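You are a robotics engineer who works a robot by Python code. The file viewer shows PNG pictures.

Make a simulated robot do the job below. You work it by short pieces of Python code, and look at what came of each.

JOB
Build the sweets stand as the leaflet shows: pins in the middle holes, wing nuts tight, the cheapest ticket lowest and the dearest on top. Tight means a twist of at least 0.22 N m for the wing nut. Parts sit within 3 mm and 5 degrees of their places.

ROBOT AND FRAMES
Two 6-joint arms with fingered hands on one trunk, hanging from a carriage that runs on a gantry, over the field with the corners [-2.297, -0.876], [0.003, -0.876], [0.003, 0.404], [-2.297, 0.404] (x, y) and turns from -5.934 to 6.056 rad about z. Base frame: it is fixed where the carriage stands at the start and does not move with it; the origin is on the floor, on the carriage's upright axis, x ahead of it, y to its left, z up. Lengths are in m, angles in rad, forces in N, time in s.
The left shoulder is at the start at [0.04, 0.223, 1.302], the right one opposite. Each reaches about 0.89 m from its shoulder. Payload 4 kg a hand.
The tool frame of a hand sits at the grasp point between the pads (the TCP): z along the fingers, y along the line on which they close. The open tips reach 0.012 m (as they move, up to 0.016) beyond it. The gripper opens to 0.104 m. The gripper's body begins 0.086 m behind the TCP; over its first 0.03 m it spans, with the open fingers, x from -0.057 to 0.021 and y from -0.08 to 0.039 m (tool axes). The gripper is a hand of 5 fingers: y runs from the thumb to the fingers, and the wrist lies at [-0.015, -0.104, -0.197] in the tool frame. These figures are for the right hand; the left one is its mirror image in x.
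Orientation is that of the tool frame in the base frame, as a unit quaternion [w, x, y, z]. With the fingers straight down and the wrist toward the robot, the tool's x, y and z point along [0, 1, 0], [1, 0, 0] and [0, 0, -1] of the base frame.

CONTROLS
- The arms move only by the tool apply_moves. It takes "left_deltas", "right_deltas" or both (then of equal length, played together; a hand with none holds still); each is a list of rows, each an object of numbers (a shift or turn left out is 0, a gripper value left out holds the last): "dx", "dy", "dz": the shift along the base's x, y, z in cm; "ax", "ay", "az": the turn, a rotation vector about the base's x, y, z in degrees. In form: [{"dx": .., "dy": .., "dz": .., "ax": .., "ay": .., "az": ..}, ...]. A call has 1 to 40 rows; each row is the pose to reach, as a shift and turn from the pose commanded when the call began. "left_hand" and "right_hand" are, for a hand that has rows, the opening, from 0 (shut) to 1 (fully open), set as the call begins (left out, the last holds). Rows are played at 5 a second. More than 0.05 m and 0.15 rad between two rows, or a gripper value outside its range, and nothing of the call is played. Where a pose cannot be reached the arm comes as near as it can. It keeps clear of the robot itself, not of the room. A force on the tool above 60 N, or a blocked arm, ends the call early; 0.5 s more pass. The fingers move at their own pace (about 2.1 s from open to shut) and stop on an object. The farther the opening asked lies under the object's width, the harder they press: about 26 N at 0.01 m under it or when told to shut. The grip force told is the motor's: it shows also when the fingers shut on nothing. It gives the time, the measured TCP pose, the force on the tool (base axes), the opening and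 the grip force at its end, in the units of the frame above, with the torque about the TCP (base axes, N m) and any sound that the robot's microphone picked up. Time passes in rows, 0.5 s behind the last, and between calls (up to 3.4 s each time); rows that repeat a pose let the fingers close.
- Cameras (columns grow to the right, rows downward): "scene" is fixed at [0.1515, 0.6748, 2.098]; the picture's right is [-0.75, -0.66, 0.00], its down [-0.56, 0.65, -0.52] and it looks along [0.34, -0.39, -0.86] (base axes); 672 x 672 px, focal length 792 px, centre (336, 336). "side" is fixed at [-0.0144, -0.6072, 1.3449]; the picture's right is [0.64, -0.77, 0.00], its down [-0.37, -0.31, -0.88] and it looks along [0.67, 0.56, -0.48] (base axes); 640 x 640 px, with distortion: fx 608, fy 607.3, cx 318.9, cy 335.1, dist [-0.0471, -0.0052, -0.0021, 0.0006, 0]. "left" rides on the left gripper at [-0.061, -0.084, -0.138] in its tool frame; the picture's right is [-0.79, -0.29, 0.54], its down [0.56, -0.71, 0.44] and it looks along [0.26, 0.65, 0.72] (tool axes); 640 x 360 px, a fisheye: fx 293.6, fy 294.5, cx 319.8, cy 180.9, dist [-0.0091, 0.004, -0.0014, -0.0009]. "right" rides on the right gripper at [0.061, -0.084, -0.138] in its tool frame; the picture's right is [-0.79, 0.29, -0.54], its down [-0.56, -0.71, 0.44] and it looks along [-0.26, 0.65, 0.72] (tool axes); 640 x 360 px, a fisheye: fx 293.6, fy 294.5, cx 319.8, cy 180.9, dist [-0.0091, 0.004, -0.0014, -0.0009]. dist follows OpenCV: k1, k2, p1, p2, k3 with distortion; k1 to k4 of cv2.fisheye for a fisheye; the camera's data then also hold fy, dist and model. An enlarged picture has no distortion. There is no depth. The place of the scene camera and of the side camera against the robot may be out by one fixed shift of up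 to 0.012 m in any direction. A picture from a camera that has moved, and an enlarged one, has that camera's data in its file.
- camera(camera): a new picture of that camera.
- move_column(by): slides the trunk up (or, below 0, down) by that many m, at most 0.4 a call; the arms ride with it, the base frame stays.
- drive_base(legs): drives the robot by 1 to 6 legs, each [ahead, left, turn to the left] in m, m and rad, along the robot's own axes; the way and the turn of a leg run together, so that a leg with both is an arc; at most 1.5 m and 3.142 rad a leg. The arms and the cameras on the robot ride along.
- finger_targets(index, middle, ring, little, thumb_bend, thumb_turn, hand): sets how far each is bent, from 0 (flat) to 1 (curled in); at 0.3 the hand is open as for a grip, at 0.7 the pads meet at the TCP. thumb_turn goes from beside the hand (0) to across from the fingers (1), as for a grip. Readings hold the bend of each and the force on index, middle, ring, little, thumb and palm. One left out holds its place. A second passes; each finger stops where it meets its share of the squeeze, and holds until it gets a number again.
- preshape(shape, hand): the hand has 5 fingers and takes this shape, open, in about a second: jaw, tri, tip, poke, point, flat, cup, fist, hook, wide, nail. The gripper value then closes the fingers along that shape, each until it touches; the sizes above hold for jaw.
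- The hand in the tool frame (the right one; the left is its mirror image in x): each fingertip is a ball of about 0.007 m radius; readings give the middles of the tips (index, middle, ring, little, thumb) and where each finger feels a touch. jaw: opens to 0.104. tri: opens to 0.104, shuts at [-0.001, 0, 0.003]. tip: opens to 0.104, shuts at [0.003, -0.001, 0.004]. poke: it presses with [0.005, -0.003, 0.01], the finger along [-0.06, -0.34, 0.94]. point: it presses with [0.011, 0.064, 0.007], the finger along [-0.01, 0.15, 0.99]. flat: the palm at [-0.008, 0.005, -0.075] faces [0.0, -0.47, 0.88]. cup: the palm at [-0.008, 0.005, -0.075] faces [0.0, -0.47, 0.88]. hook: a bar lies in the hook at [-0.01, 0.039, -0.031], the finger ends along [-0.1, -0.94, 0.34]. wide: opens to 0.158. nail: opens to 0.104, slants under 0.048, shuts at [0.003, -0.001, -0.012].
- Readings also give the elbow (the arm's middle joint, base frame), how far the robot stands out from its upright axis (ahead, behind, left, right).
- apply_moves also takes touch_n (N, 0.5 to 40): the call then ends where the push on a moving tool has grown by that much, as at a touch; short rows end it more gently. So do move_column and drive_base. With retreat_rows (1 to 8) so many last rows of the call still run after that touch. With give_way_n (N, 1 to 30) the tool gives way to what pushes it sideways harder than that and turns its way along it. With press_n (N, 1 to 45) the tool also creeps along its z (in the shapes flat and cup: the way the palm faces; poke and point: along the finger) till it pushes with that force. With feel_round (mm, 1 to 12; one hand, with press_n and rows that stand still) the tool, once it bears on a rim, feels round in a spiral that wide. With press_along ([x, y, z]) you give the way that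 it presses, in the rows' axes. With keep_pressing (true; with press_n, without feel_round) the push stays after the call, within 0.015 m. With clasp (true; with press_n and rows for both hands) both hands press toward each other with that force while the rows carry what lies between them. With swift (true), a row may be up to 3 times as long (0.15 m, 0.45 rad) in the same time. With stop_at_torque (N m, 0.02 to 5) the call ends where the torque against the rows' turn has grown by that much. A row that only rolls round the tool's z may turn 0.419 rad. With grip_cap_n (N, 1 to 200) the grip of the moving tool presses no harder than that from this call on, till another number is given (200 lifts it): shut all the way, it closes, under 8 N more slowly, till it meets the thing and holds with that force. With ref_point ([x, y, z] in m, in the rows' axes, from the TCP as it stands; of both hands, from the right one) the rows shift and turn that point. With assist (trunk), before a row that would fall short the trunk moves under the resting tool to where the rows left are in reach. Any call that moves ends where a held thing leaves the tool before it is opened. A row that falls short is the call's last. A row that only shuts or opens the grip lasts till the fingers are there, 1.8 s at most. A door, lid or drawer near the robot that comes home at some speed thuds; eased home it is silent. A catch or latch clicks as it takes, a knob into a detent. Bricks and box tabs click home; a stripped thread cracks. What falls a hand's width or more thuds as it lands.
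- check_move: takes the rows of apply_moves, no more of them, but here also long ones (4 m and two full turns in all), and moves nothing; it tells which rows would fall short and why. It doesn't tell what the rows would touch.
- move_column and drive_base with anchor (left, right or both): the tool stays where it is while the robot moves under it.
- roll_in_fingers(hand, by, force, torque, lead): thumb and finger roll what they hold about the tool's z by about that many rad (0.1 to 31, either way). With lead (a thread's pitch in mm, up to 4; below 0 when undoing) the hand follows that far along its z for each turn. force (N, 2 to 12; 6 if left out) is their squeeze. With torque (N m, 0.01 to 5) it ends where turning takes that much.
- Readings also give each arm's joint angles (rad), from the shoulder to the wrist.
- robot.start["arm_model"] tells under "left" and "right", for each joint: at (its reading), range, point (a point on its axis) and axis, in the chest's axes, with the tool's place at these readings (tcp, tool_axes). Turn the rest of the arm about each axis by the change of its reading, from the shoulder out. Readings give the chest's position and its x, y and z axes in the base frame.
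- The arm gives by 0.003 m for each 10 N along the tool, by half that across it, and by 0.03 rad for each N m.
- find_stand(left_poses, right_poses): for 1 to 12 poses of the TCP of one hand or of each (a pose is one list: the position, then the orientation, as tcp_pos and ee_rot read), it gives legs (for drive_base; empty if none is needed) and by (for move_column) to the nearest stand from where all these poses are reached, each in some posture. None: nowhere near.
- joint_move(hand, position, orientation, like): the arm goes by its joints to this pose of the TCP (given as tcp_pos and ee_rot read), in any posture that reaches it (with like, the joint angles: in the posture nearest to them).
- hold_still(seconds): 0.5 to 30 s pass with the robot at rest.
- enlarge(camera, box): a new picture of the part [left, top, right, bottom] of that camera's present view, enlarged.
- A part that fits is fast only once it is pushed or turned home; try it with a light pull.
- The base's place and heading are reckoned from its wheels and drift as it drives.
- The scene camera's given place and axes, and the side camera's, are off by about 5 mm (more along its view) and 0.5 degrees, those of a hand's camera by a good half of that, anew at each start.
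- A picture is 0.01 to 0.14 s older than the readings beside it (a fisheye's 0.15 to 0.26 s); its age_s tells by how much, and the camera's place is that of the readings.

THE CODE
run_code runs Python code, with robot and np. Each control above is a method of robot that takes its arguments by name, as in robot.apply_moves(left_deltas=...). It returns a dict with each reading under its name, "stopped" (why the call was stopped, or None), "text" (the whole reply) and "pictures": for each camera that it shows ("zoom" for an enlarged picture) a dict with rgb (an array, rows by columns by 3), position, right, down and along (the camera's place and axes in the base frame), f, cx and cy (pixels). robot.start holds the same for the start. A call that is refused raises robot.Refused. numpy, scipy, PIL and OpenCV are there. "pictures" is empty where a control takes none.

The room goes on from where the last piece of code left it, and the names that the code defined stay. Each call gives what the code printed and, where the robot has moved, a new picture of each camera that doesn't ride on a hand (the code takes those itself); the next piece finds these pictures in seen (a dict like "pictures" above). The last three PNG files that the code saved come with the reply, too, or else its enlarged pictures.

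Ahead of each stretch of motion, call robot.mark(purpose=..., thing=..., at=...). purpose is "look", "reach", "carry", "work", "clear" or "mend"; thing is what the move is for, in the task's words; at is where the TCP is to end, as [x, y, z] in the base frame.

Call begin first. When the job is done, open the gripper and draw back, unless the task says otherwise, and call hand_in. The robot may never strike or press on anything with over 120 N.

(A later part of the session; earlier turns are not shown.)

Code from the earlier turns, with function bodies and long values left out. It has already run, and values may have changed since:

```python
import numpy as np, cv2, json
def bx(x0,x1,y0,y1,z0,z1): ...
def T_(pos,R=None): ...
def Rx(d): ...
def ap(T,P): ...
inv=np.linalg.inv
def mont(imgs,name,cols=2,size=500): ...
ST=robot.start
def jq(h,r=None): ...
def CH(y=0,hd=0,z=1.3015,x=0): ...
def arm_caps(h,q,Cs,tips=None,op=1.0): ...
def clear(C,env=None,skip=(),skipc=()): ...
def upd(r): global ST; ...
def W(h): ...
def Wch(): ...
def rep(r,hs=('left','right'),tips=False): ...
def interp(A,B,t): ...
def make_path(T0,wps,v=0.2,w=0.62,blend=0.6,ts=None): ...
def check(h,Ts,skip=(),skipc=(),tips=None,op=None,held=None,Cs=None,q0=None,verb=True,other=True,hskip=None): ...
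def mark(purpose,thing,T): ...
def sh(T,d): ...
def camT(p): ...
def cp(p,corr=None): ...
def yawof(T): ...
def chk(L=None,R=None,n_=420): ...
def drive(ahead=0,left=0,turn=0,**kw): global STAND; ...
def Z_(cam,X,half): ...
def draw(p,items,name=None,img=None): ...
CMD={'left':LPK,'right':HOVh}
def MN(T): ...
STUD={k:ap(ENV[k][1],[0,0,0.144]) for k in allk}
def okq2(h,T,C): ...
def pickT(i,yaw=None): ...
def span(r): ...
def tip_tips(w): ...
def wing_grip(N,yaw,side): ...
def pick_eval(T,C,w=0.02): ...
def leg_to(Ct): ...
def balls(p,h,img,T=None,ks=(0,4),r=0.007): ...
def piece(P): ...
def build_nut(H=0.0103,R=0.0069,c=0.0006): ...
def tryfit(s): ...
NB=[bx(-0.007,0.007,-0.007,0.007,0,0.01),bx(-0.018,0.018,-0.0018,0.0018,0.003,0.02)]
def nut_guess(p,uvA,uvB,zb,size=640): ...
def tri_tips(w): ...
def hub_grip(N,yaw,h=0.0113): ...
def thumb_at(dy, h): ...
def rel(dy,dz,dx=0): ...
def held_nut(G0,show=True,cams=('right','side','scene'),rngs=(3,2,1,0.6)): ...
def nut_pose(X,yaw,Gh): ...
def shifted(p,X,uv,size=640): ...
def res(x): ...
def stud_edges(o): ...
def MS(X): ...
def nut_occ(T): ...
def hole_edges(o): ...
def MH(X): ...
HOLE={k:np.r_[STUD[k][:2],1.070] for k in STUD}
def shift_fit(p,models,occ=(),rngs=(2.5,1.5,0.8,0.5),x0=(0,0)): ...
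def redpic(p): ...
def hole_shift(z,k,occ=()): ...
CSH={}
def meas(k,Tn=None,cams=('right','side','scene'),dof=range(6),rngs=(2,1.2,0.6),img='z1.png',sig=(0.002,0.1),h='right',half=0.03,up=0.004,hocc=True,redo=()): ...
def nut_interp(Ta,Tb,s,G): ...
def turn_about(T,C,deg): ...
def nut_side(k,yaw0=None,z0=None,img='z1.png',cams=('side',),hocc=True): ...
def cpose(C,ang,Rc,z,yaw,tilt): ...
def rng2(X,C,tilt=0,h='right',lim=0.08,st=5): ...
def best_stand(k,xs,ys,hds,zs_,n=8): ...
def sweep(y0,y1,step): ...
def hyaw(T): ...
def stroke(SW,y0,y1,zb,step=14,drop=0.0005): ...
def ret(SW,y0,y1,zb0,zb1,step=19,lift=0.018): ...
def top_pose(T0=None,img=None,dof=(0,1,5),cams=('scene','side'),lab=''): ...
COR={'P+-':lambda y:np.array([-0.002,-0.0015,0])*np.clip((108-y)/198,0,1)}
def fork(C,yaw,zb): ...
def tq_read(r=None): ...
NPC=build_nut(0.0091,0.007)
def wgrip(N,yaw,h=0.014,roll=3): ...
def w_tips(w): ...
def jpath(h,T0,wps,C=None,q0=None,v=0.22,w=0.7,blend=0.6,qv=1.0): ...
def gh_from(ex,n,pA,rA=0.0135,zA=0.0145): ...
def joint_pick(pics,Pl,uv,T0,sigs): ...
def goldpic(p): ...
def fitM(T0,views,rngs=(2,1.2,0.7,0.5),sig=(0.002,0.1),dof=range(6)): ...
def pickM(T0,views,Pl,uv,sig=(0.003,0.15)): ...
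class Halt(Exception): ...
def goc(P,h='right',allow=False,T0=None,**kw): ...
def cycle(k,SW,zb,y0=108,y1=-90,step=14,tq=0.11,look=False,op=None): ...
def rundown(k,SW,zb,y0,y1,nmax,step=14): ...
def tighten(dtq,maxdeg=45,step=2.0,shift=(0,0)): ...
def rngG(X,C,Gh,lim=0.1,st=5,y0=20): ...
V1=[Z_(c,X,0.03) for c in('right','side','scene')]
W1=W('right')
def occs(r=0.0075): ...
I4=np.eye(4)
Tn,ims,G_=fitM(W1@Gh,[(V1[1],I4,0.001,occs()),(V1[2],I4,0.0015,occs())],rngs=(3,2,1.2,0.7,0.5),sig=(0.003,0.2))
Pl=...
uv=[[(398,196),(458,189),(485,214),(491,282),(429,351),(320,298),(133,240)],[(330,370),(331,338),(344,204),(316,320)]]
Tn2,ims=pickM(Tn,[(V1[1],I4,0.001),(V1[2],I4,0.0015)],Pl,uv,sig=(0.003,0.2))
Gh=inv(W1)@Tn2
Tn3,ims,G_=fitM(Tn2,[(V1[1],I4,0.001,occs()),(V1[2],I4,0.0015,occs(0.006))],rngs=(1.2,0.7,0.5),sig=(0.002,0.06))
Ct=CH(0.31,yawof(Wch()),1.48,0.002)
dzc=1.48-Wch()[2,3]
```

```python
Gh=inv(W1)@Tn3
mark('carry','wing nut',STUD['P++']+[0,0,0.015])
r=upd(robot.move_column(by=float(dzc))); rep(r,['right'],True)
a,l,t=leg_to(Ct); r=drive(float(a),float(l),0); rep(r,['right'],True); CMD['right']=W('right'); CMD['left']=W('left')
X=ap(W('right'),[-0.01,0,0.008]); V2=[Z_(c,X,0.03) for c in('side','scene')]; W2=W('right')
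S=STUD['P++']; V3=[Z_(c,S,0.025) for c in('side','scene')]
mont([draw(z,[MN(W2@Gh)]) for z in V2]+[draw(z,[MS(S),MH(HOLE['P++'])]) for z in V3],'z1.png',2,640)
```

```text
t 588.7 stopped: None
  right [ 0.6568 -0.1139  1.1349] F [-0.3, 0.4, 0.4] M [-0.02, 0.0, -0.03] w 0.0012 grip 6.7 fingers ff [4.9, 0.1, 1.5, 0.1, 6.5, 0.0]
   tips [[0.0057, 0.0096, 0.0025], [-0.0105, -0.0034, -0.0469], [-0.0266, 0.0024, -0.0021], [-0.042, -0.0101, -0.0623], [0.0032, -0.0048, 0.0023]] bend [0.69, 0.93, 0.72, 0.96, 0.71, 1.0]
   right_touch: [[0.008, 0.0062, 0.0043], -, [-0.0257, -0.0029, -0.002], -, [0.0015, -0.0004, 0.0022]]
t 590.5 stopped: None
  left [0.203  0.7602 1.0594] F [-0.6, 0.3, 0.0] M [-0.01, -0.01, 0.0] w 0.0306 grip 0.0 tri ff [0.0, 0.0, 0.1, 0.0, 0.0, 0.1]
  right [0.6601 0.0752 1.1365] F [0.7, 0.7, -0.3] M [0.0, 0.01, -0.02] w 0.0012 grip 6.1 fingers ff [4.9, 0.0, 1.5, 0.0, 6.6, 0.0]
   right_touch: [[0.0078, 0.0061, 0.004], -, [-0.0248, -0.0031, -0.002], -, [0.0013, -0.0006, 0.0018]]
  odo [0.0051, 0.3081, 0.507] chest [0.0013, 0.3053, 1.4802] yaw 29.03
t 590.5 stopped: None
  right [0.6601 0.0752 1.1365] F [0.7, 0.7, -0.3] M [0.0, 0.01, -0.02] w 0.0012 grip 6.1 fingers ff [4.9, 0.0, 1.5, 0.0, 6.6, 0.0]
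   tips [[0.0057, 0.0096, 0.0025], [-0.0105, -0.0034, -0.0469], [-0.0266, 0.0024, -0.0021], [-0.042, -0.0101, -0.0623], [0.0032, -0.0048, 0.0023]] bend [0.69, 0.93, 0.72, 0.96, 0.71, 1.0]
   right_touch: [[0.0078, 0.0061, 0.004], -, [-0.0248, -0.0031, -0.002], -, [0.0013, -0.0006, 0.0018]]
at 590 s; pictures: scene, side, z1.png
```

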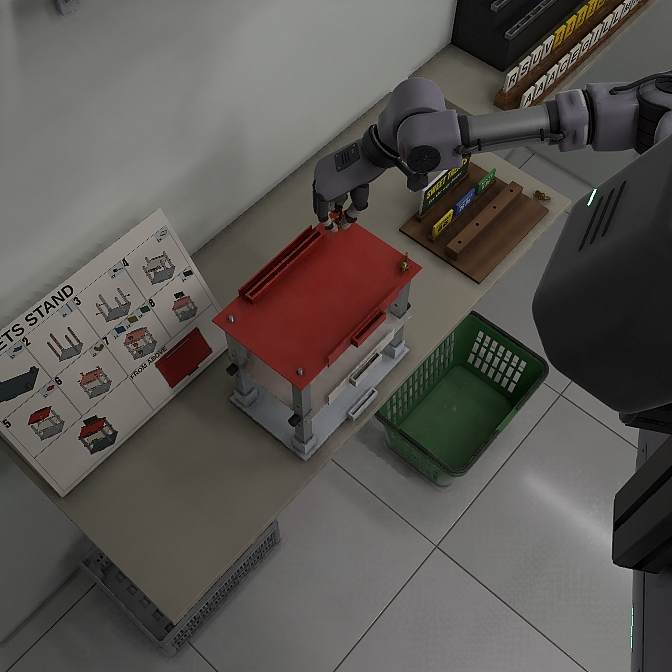

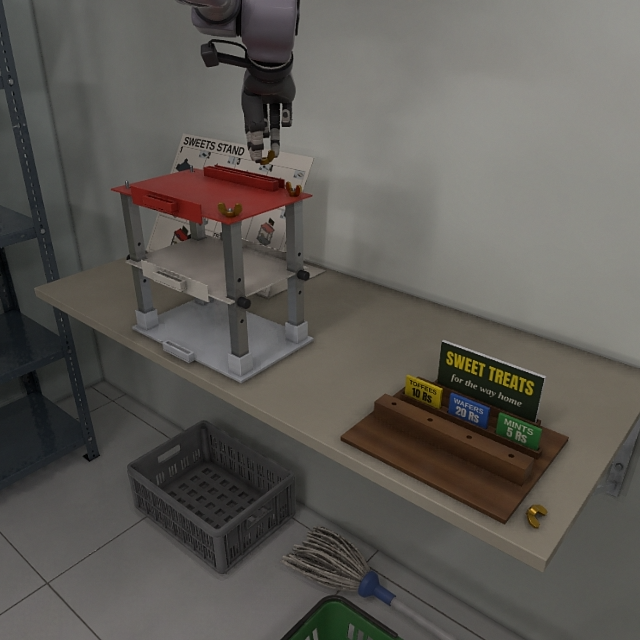

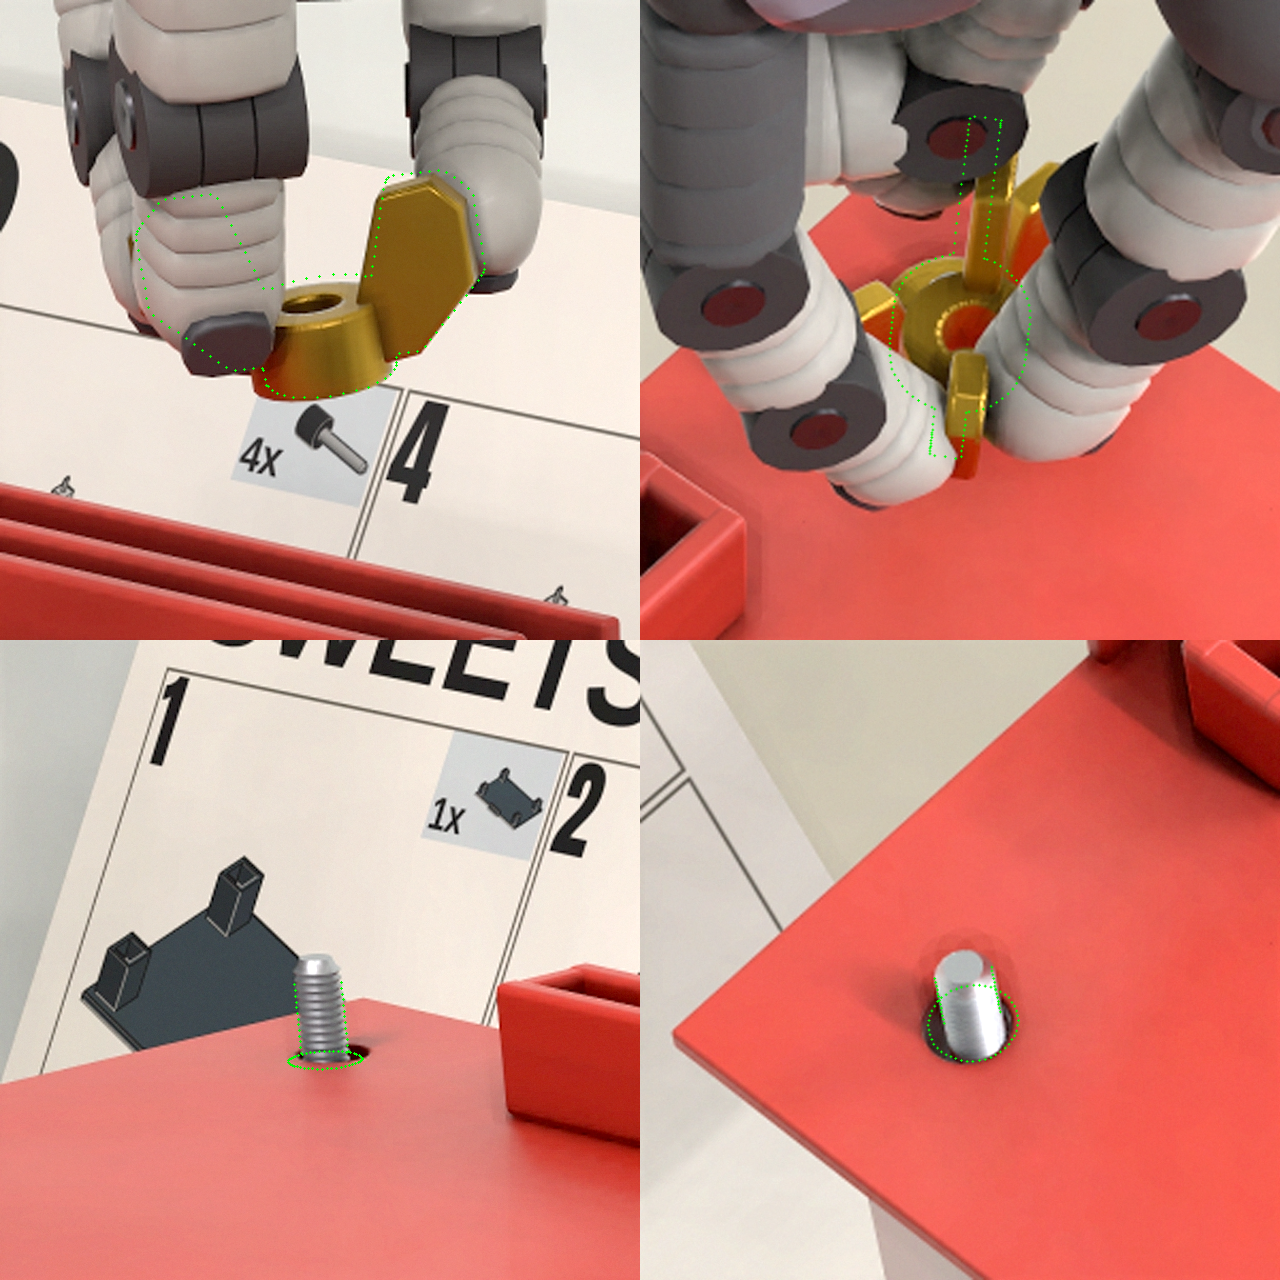

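```python
k='P++'; S=STUD[k]
for c,z,uv in zip(('side','scene'),V3,((317,317.5),(325,326))):
    _,d=shifted(z,S,uv); CSH[c,k]=d; print(c,np.round(d*1000,2))
print('hold range',rngG(S,Wch(),Gh),'fork',rng2(S+[0,0,.005],Wch()))
Hh=nut_pose(S+[0,0,0.010],55,Gh); T0=W('right')
P=make_path(T0,[sh(Hh,[-0.005,-0.04,0.018]),Hh],ts=[0.9,0.5]); check('right',P,held=(NB,Gh)); assert chk(R=P)
mark('carry','wing nut',nut_pose(S-[0,0,0.008],55,Gh)); r=goc(P,T0=T0,tips=True)
def views(k,up=0.012,half=0.03):
    out=[]
    for c in('side','scene'):
        z=Z_(c,STUD[k]+[0,0,up],half); T=camT(cp(z)); T[:3,3]+=CSH[c,k]; z['Tw']=T; out.append(z)
    return out
V4=views(k); W4=W('right')
mont([draw(z,[MN(W4@Gh),MS(S)]) for z in V4],'z1.png',2,800)
```

```text
side [-0.34 -0.02 -0.99]
scene [0.6  0.   0.32]
hold range (-100, 120) fork (-105, 130)
  right 10 rows; margin 0.48 maxdq 0.18 clear (0.0182, 'P++', 't4', 9) self (0.336, 'upper', 'upper', 0) held (0.0107, 'P++', 9) q [ 0.51  0.38  1.51  0.74 -1.51 -0.36]
  check_move: every row is in reach
t 592.7 stopped: None
  right [0.6867 0.2906 1.1072] F [-0.2, 0.0, -0.5] M [-0.01, 0.04, 0.0] w 0.0011 grip 6.3 fingers ff [4.9, 0.0, 1.4, 0.1, 6.5, 0.0]
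   tips [[0.0057, 0.0096, 0.0025], [-0.0105, -0.0034, -0.0469], [-0.0266, 0.0024, -0.0021], [-0.042, -0.0101, -0.0623], [0.0032, -0.0048, 0.0023]] bend [0.69, 0.93, 0.72, 0.96, 0.72, 1.0]
   right_touch: [[0.0074, 0.006, 0.0038], -, [-0.0248, -0.0026, -0.0025], -, [0.0009, 0.0001, 0.0021]] | right joints allow a turn about the tool's z of: [2.793, -1.047]
at 593 s; pictures: scene, side, z1.png
```

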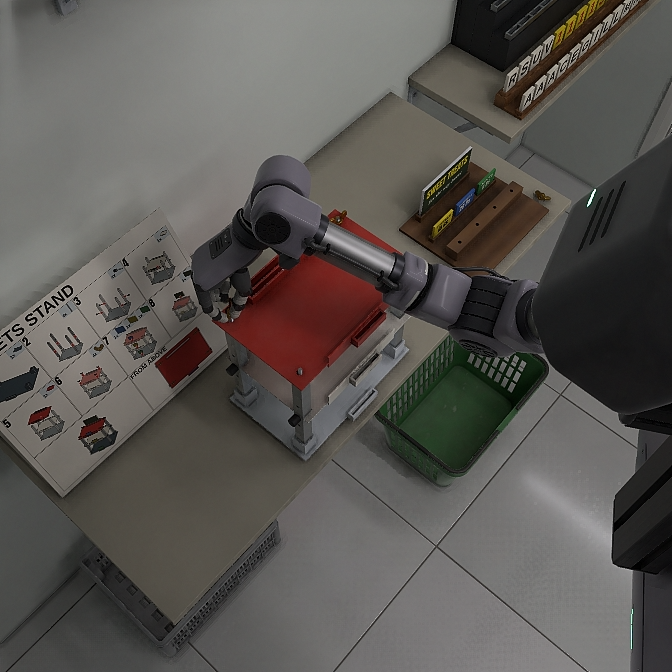

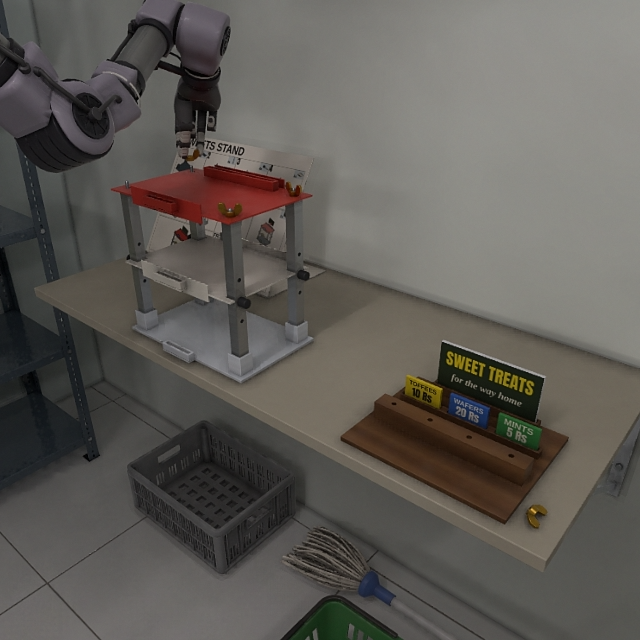

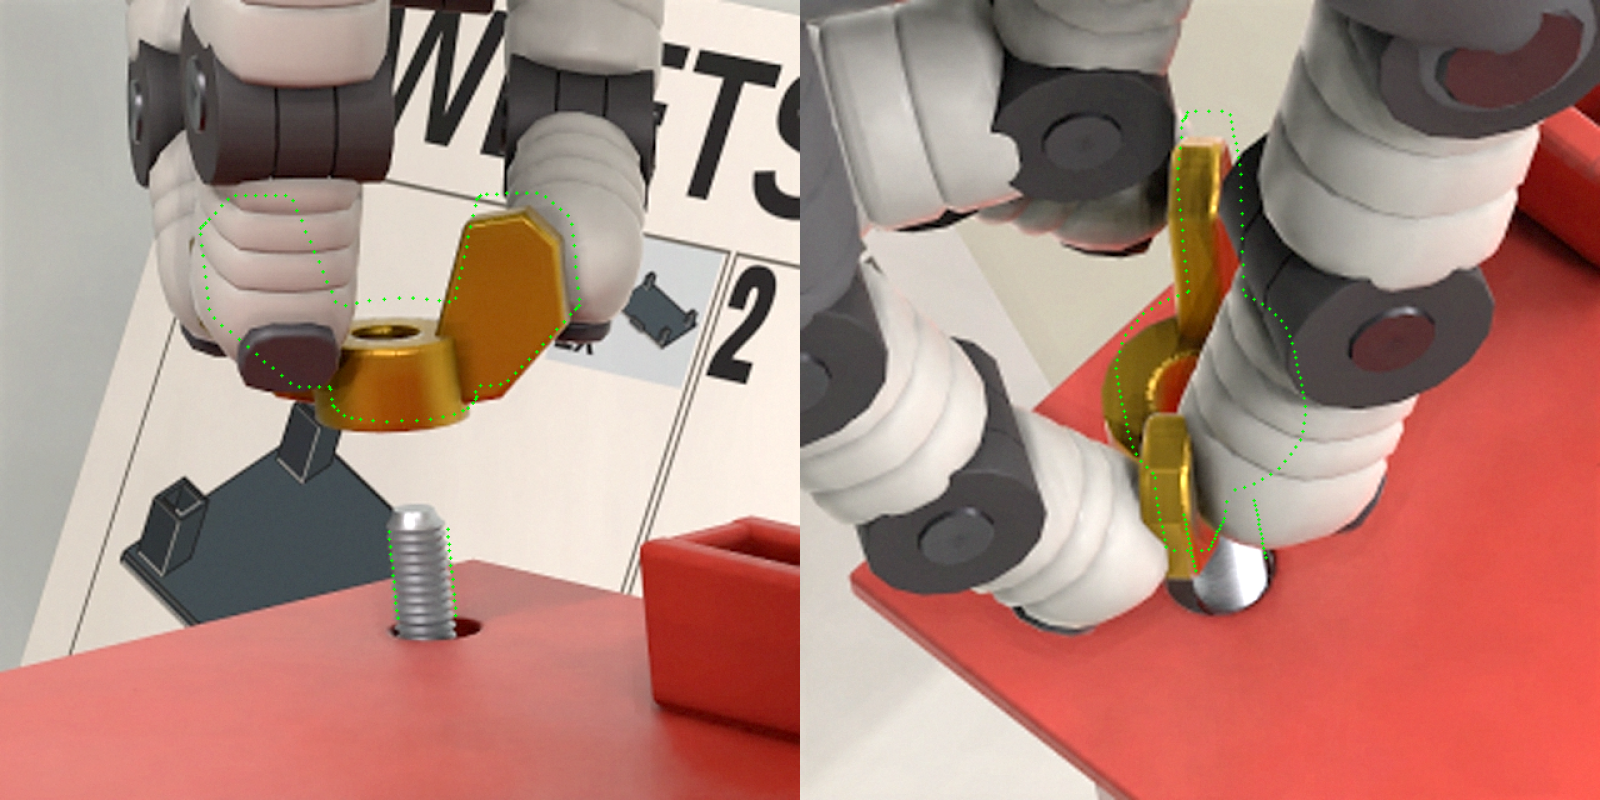

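```python
Pl=[[(-.0093,.0016,.02),(-.0151,.0016,.02),(-.0178,.0016,.0175),(-.0178,.0016,.0094),(-.0103,.0016,.0024),(0,0,.0091)],
    [(.0151,0,.02),(.0093,0,.02),(-.0093,0,.02),(-.0151,0,.02)]]
uv=[[(371,182),(421,173),(442,194),(450,258),(400,318),(308,265)],[(293,378),(291,334),(315,168),(318,120)]]
Ta,ims=pickM(W4@Gh,[(V4[0],I4,0.0002),(V4[1],I4,0.0002)],Pl,uv,sig=(0.003,0.03))
print(np.round((Ta[:3,3]-S)*1000,2),Ta[:3,2])
Tb,ims2,_=fitM(Ta,[(V4[0],I4,0.0002,occs()),(V4[1],I4,0.0002,occs(0.006))],rngs=(1.0,0.7,0.5),sig=(0.001,0.03))
print(np.round((Tb[:3,3]-S)*1000,2),Tb[:3,2])
mont(ims+ims2,'z1.png',2,640)
```

```text
res [ 0.2 -2.4 -0.7  0.2  0.5  0.   0.5  1.2 -0.9  1.   0.4 -0.2 -0.9  1.4  1.6 -1.  -0.7  0.2  0.  -0.5] shifts [-0.  0. -0.  0. -0.  0.]
[-0.66  0.5   8.28] [-0.0242  0.0087  0.9997]
  fitM d [-0.2  0.4  0.3] [ 0.6  1.8 -0.2] shifts [-0.1  0.1 -0.   0.1 -0.   0. ] n [26, 30]
[-0.89  0.91  8.54] [ 0.0078 -0.0013  1.    ]
at 593 s; pictures: z1.png
```

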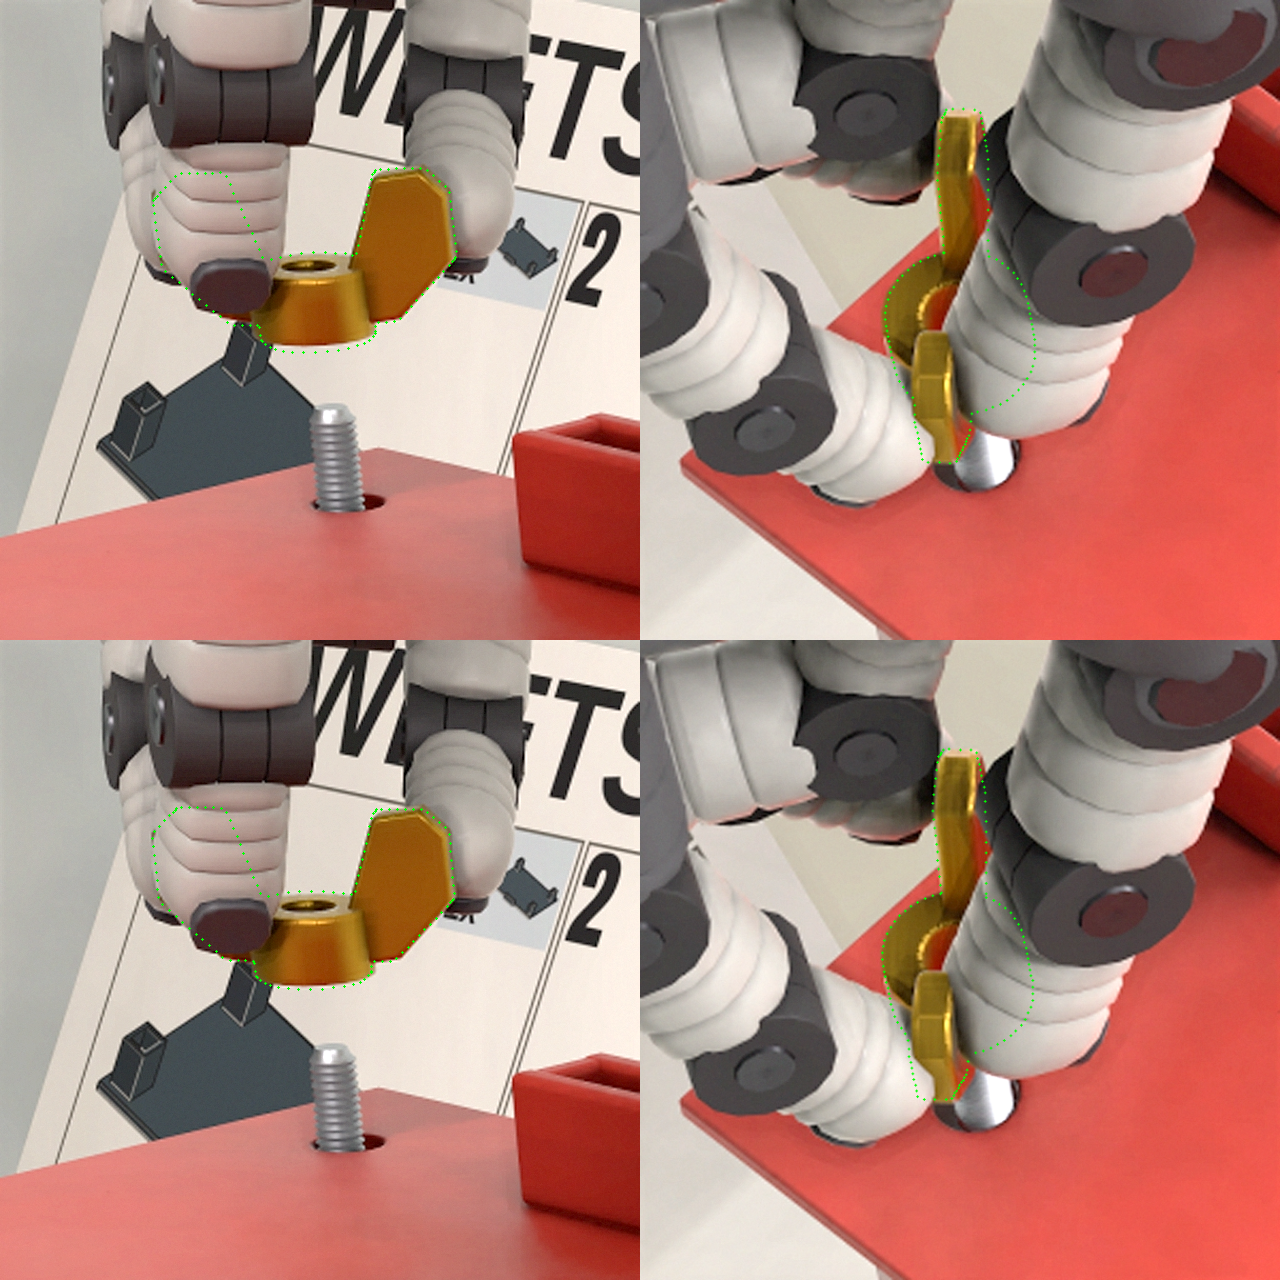

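```python
T0=CMD['right']; d=np.array([0.0008,-0.00075,0])
P=[sh(T0,d+[0,0,-z]) for z in (0.002,0.005,0.0075,0.0095,0.0115,0.0135,0.0155,0.017,0.018)]
mark('carry','wing nut',P[-1]); r=goc(P,allow=True,touch_n=2.5,tips=True)
V5=views(k,up=0.004); W5=W('right'); Tp=W5@inv(W4)@Tb; print('nut bottom - plate',(Tp[2,3]-1.070)*1000,np.round((Tp[:3,3]-S)*1000,1))
mont([draw(z,[MN(Tp),MS(S)]) for z in V5],'z1.png',2,800)
```

```text
t 594.8 stopped: None
  right [0.6872 0.2896 1.09  ] F [-0.5, 0.6, 1.5] M [-0.01, -0.03, 0.0] w 0.001 grip 6.9 fingers ff [5.1, 0.0, 1.6, 0.0, 7.0, 0.1]
   tips [[0.0057, 0.0096, 0.0025], [-0.0105, -0.0034, -0.0469], [-0.0266, 0.0024, -0.0021], [-0.042, -0.0101, -0.0623], [0.0032, -0.0048, 0.0023]] bend [0.69, 0.93, 0.72, 0.96, 0.72, 1.0]
   right_touch: [[0.0083, 0.006, 0.004], -, [-0.0244, -0.0031, -0.003], -, [0.0016, -0.0002, 0.0021]] | right joints allow a turn about the tool's z of: [2.618, -1.047]
nut bottom - plate 2.823048393077121 [-0.4 -0.  -8.7]
at 595 s; pictures: scene, side, z1.png
```

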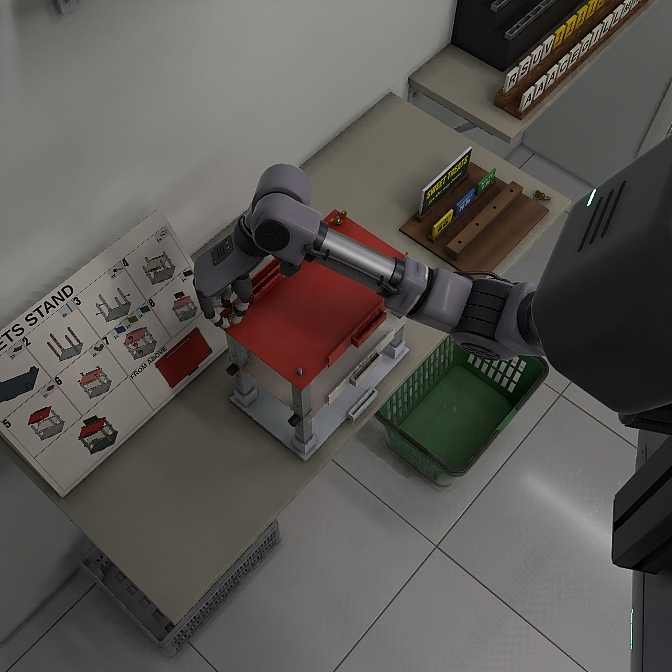

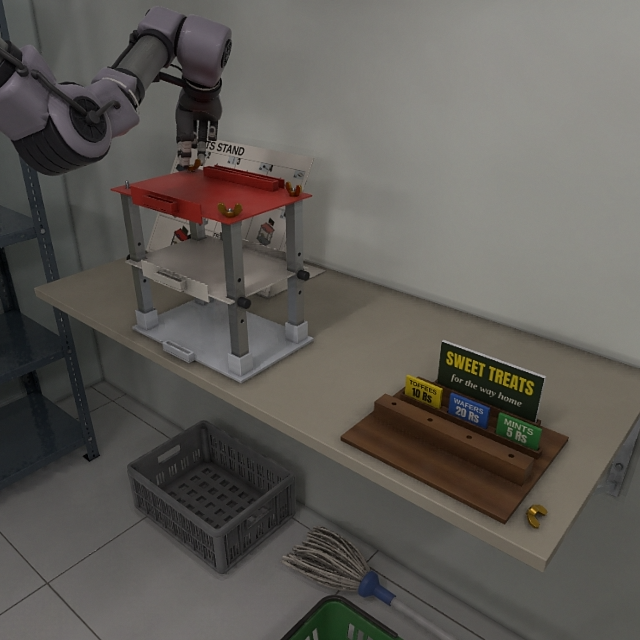

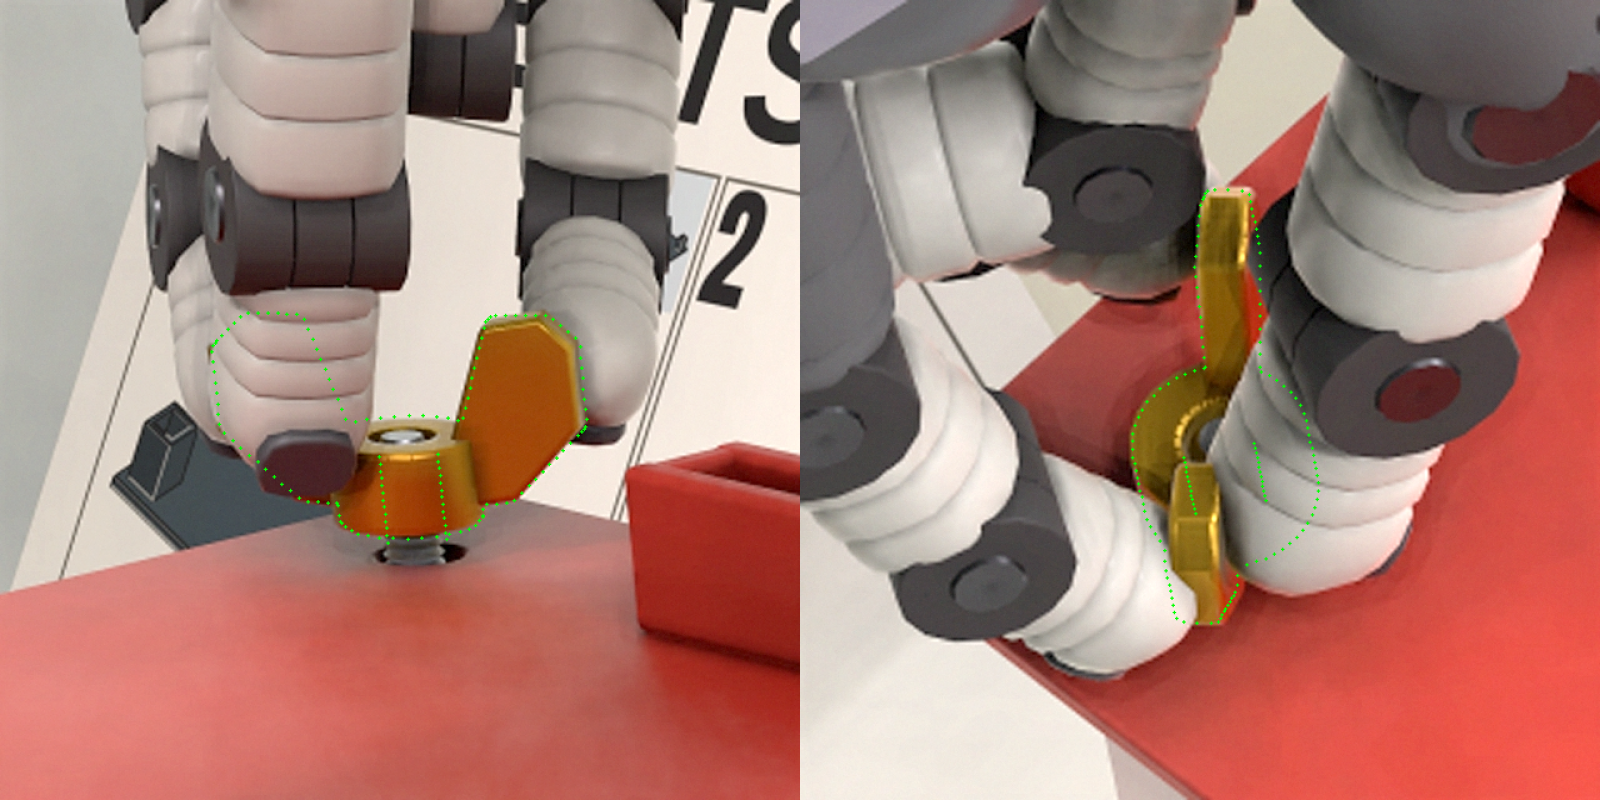

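```python
T0=CMD['right']; Cn=ap(T0,Gh[:3,3])
P=[turn_about(T0,Cn,a) for a in sweep(0,-145,8.3)]; print(len(P)); check('right',P,skip=('P++',)); assert chk(R=P)
mark('work','wing nut',P[-1]); r=goc(P,allow=True,press_n=2,press_along=[0,0,-1],tips=True)
print(hyaw(W('right')),np.round((ap(W('right'),Gh[:3,3])-S)*1000,1))
V6=views(k,up=0.004); W6=W('right'); Tp=W6@inv(W4)@Tb
mont([draw(z,[MN(Tp),MS(S)]) for z in V6],'z1.png',2,800)
```

```text
19
  right 19 rows; margin 0.17 maxdq 0.14 clear (0.0099, 'red', 't4', 0) self (0.336, 'upper', 'upper', 0) held (9,) q [ 0.78 -0.04  0.87 -0.64 -1.83  2.04]
  check_move: every row is in reach
t 599.0 stopped: None
  right [0.7026 0.2853 1.0894] F [-0.2, -0.7, 1.2] M [-0.03, 0.01, 0.06] w 0.0009 grip 7.4 fingers ff [4.6, 0.0, 2.4, 0.0, 7.3, 0.1]
   tips [[0.0057, 0.0096, 0.0025], [-0.0105, -0.0034, -0.0469], [-0.0266, 0.0024, -0.0021], [-0.042, -0.0101, -0.0623], [0.0031, -0.0063, 0.0022]] bend [0.69, 0.93, 0.72, 0.96, 0.72, 1.0]
   right_touch: [[0.0074, 0.0049, 0.0032], -, [-0.0248, -0.0028, -0.0018], -, [0.0022, -0.0006, 0.0017]] | right joints allow a turn about the tool's z of: [0.698, -4.189]
-90.32865307370385 [-0.4 -0.4 -7.6]
at 599 s; pictures: scene, side, z1.png
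```

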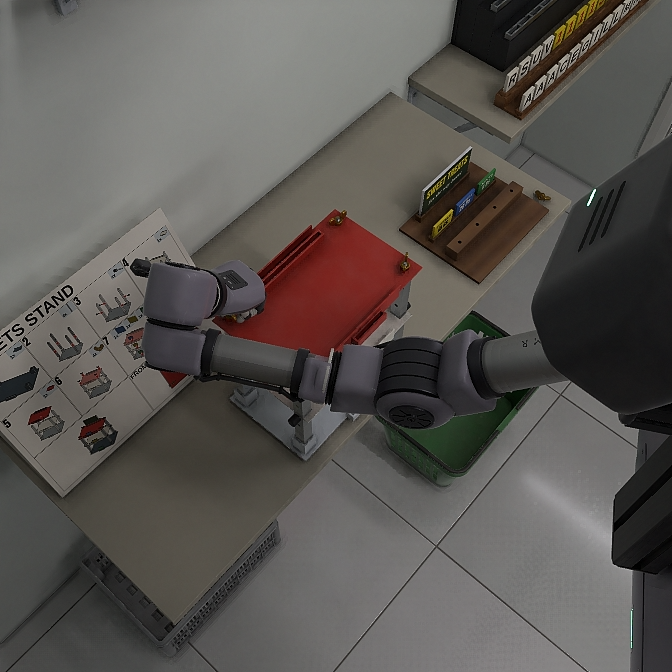

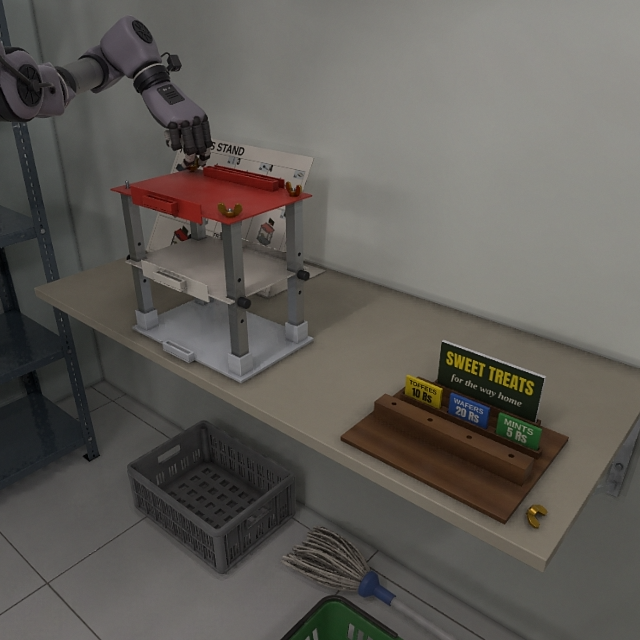

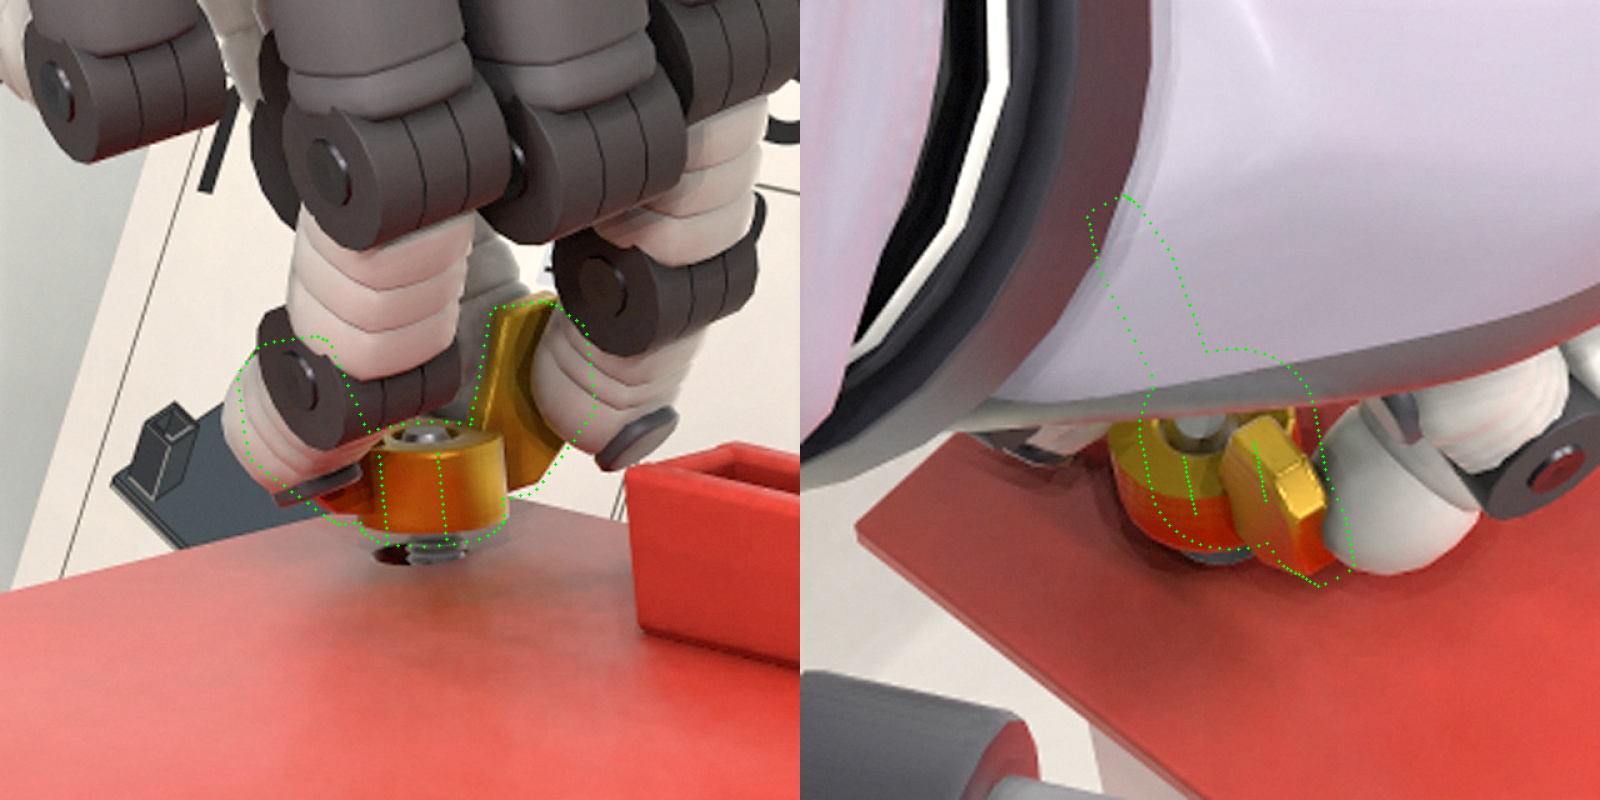

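```python
mark('work','wing nut',sh(W('right'),[0,0,0.022]))
r=upd(robot.finger_targets(hand='right',index=.64,ring=.62,thumb_bend=.635)); rep(r,['right'],True)
T0=W('right'); P=[sh(T0,[0,0,z]) for z in(0.005,0.014,0.021)]; r=goc(P,T0=T0,allow=True,tips=True)
Tn=nut_side(k,z0=1.073,cams=('side',))
top_pose()
```

```text
t 600.1 stopped: None
  right [0.7025 0.2853 1.0885] F [-0.4, -0.5, -0.1] M [0.01, -0.01, 0.0] w 0.0184 grip 0.1 fingers ff [0.0, 0.1, 0.0, 0.0, 0.1, 0.0]
   tips [[0.0067, 0.0156, 0.0036], [-0.0105, -0.0034, -0.0469], [-0.0267, 0.0155, 0.0], [-0.042, -0.0101, -0.0623], [0.0001, -0.0179, 0.0035]] bend [0.64, 0.93, 0.63, 0.96, 0.62, 1.0]
t 601.3 stopped: None
  right [0.7018 0.2856 1.109 ] F [-0.5, 0.8, -0.1] M [-0.01, -0.01, -0.03] w 0.0183 grip 0.0 fingers ff [0.0, 0.0, 0.0, 0.0, 0.0, 0.0]
   tips [[0.0067, 0.0156, 0.0036], [-0.0105, -0.0034, -0.0469], [-0.028, 0.0185, -0.0002], [-0.042, -0.0101, -0.0623], [-0.0007, -0.0171, 0.0029]] bend [0.64, 0.93, 0.62, 0.96, 0.62, 1.0]
   right joints allow a turn about the tool's z of: [0.873, -4.363]
  nut P++ n 54 off [ 1.5 -0.8] gap 2.75 yaw 167.3
  top  off base [ 1.8 -0.  -0.1] yaw 0.01 corners {'P--': [1.8, -0.0], 'P+-': [1.8, 0.0], 'P++': [1.8, 0.0], 'P-+': [1.8, -0.0]}
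at 601 s; pictures: scene, side, z1.png
```

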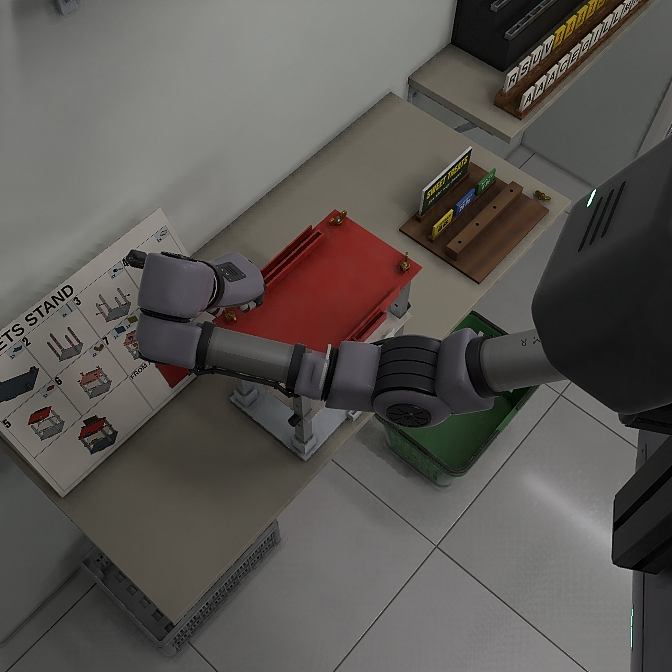

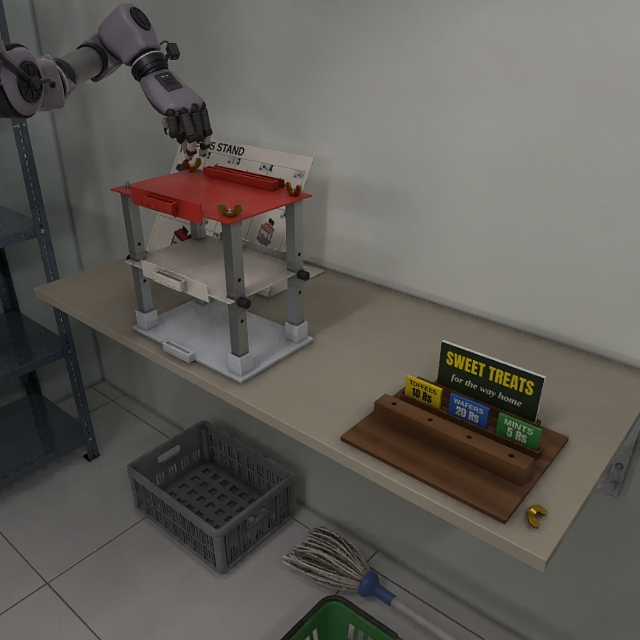

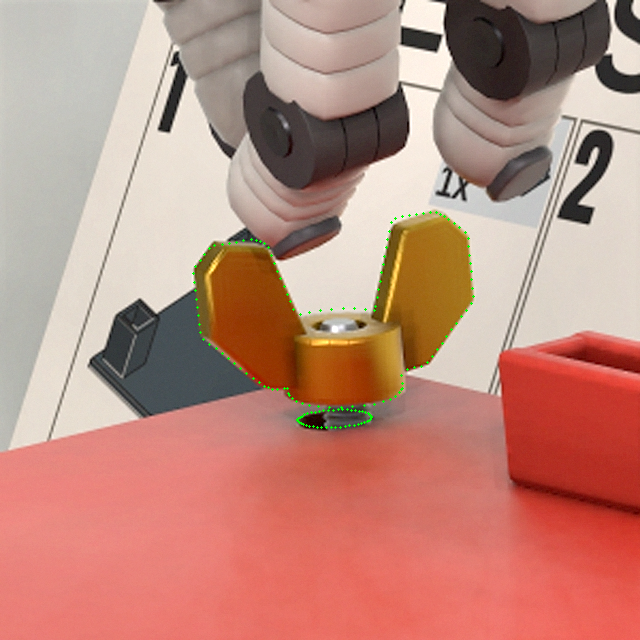

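```python
Tn=nut_side(k,yaw0=167,z0=1.073,cams=('side','scene'),img=None)
KC=k; COR[KC]=lambda y:np.zeros(3); SW=Tn[:3,3].copy(); print(SW)
zb=1.0853; T0=CMD['right']
E=fork(SW,24,zb+0.0195); n=14
P=[interp(T0,E,s) for s in sweep(0,1,1/14.5)]
P=[sh(T,[0,0,0.002*np.sin(np.pi*(i+1)/len(P))]) for i,T in enumerate(P)]
print(len(P)); check('right',P,skip=('P++',)); assert chk(R=P)
mark('work','wing nut',P[-1]); r=goc(P,right_hand=0.175,tips=True)
def forkview(k,extra=()):
    V=views(k,up=0.014,half=0.035); zr=Z_('right',STUD[k]+[0,0,0.01],0.035)
    mont([balls(z,'right',draw(z,[MN(Tn)])) for z in V+[zr]],'z1.png',3,640); return V+[zr]
V7=forkview(k); print(ap(inv(W('right')),SW))
```

```text
nut P++ n 60 off [ 2.  -0.1] gap 2.55 yaw 167.8
[0.6963 0.2859 1.0726]
16
  right 16 rows; margin 0.15 maxdq 0.14 clear (0.0169, 'red', 't2', 4) self (0.336, 'upper', 'upper', 0) held (9,) q [ 0.42  0.22  1.64  0.17 -1.41  0.09]
  check_move: every row is in reach
t 605.0 stopped: None
  right [0.6979 0.2813 1.1083] F [-0.5, 0.0, 0.5] M [0.01, -0.03, 0.0] w 0.0195 grip 0.1 tip ff [0.0, 0.1, 0.0, 0.1, 0.0, 0.1]
   tips [[0.0067, 0.0156, 0.0036], [-0.0105, -0.0034, -0.0469], [-0.0256, -0.0073, -0.0561], [-0.042, -0.0101, -0.0623], [-0.0007, -0.0171, 0.0029]] bend [0.64, 0.93, 0.95, 0.96, 0.62, 1.0]
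   right joints allow a turn about the tool's z of: [2.269, -1.92]
[0.005  0.0005 0.0358]
at 605 s; pictures: scene, side, z1.png
```

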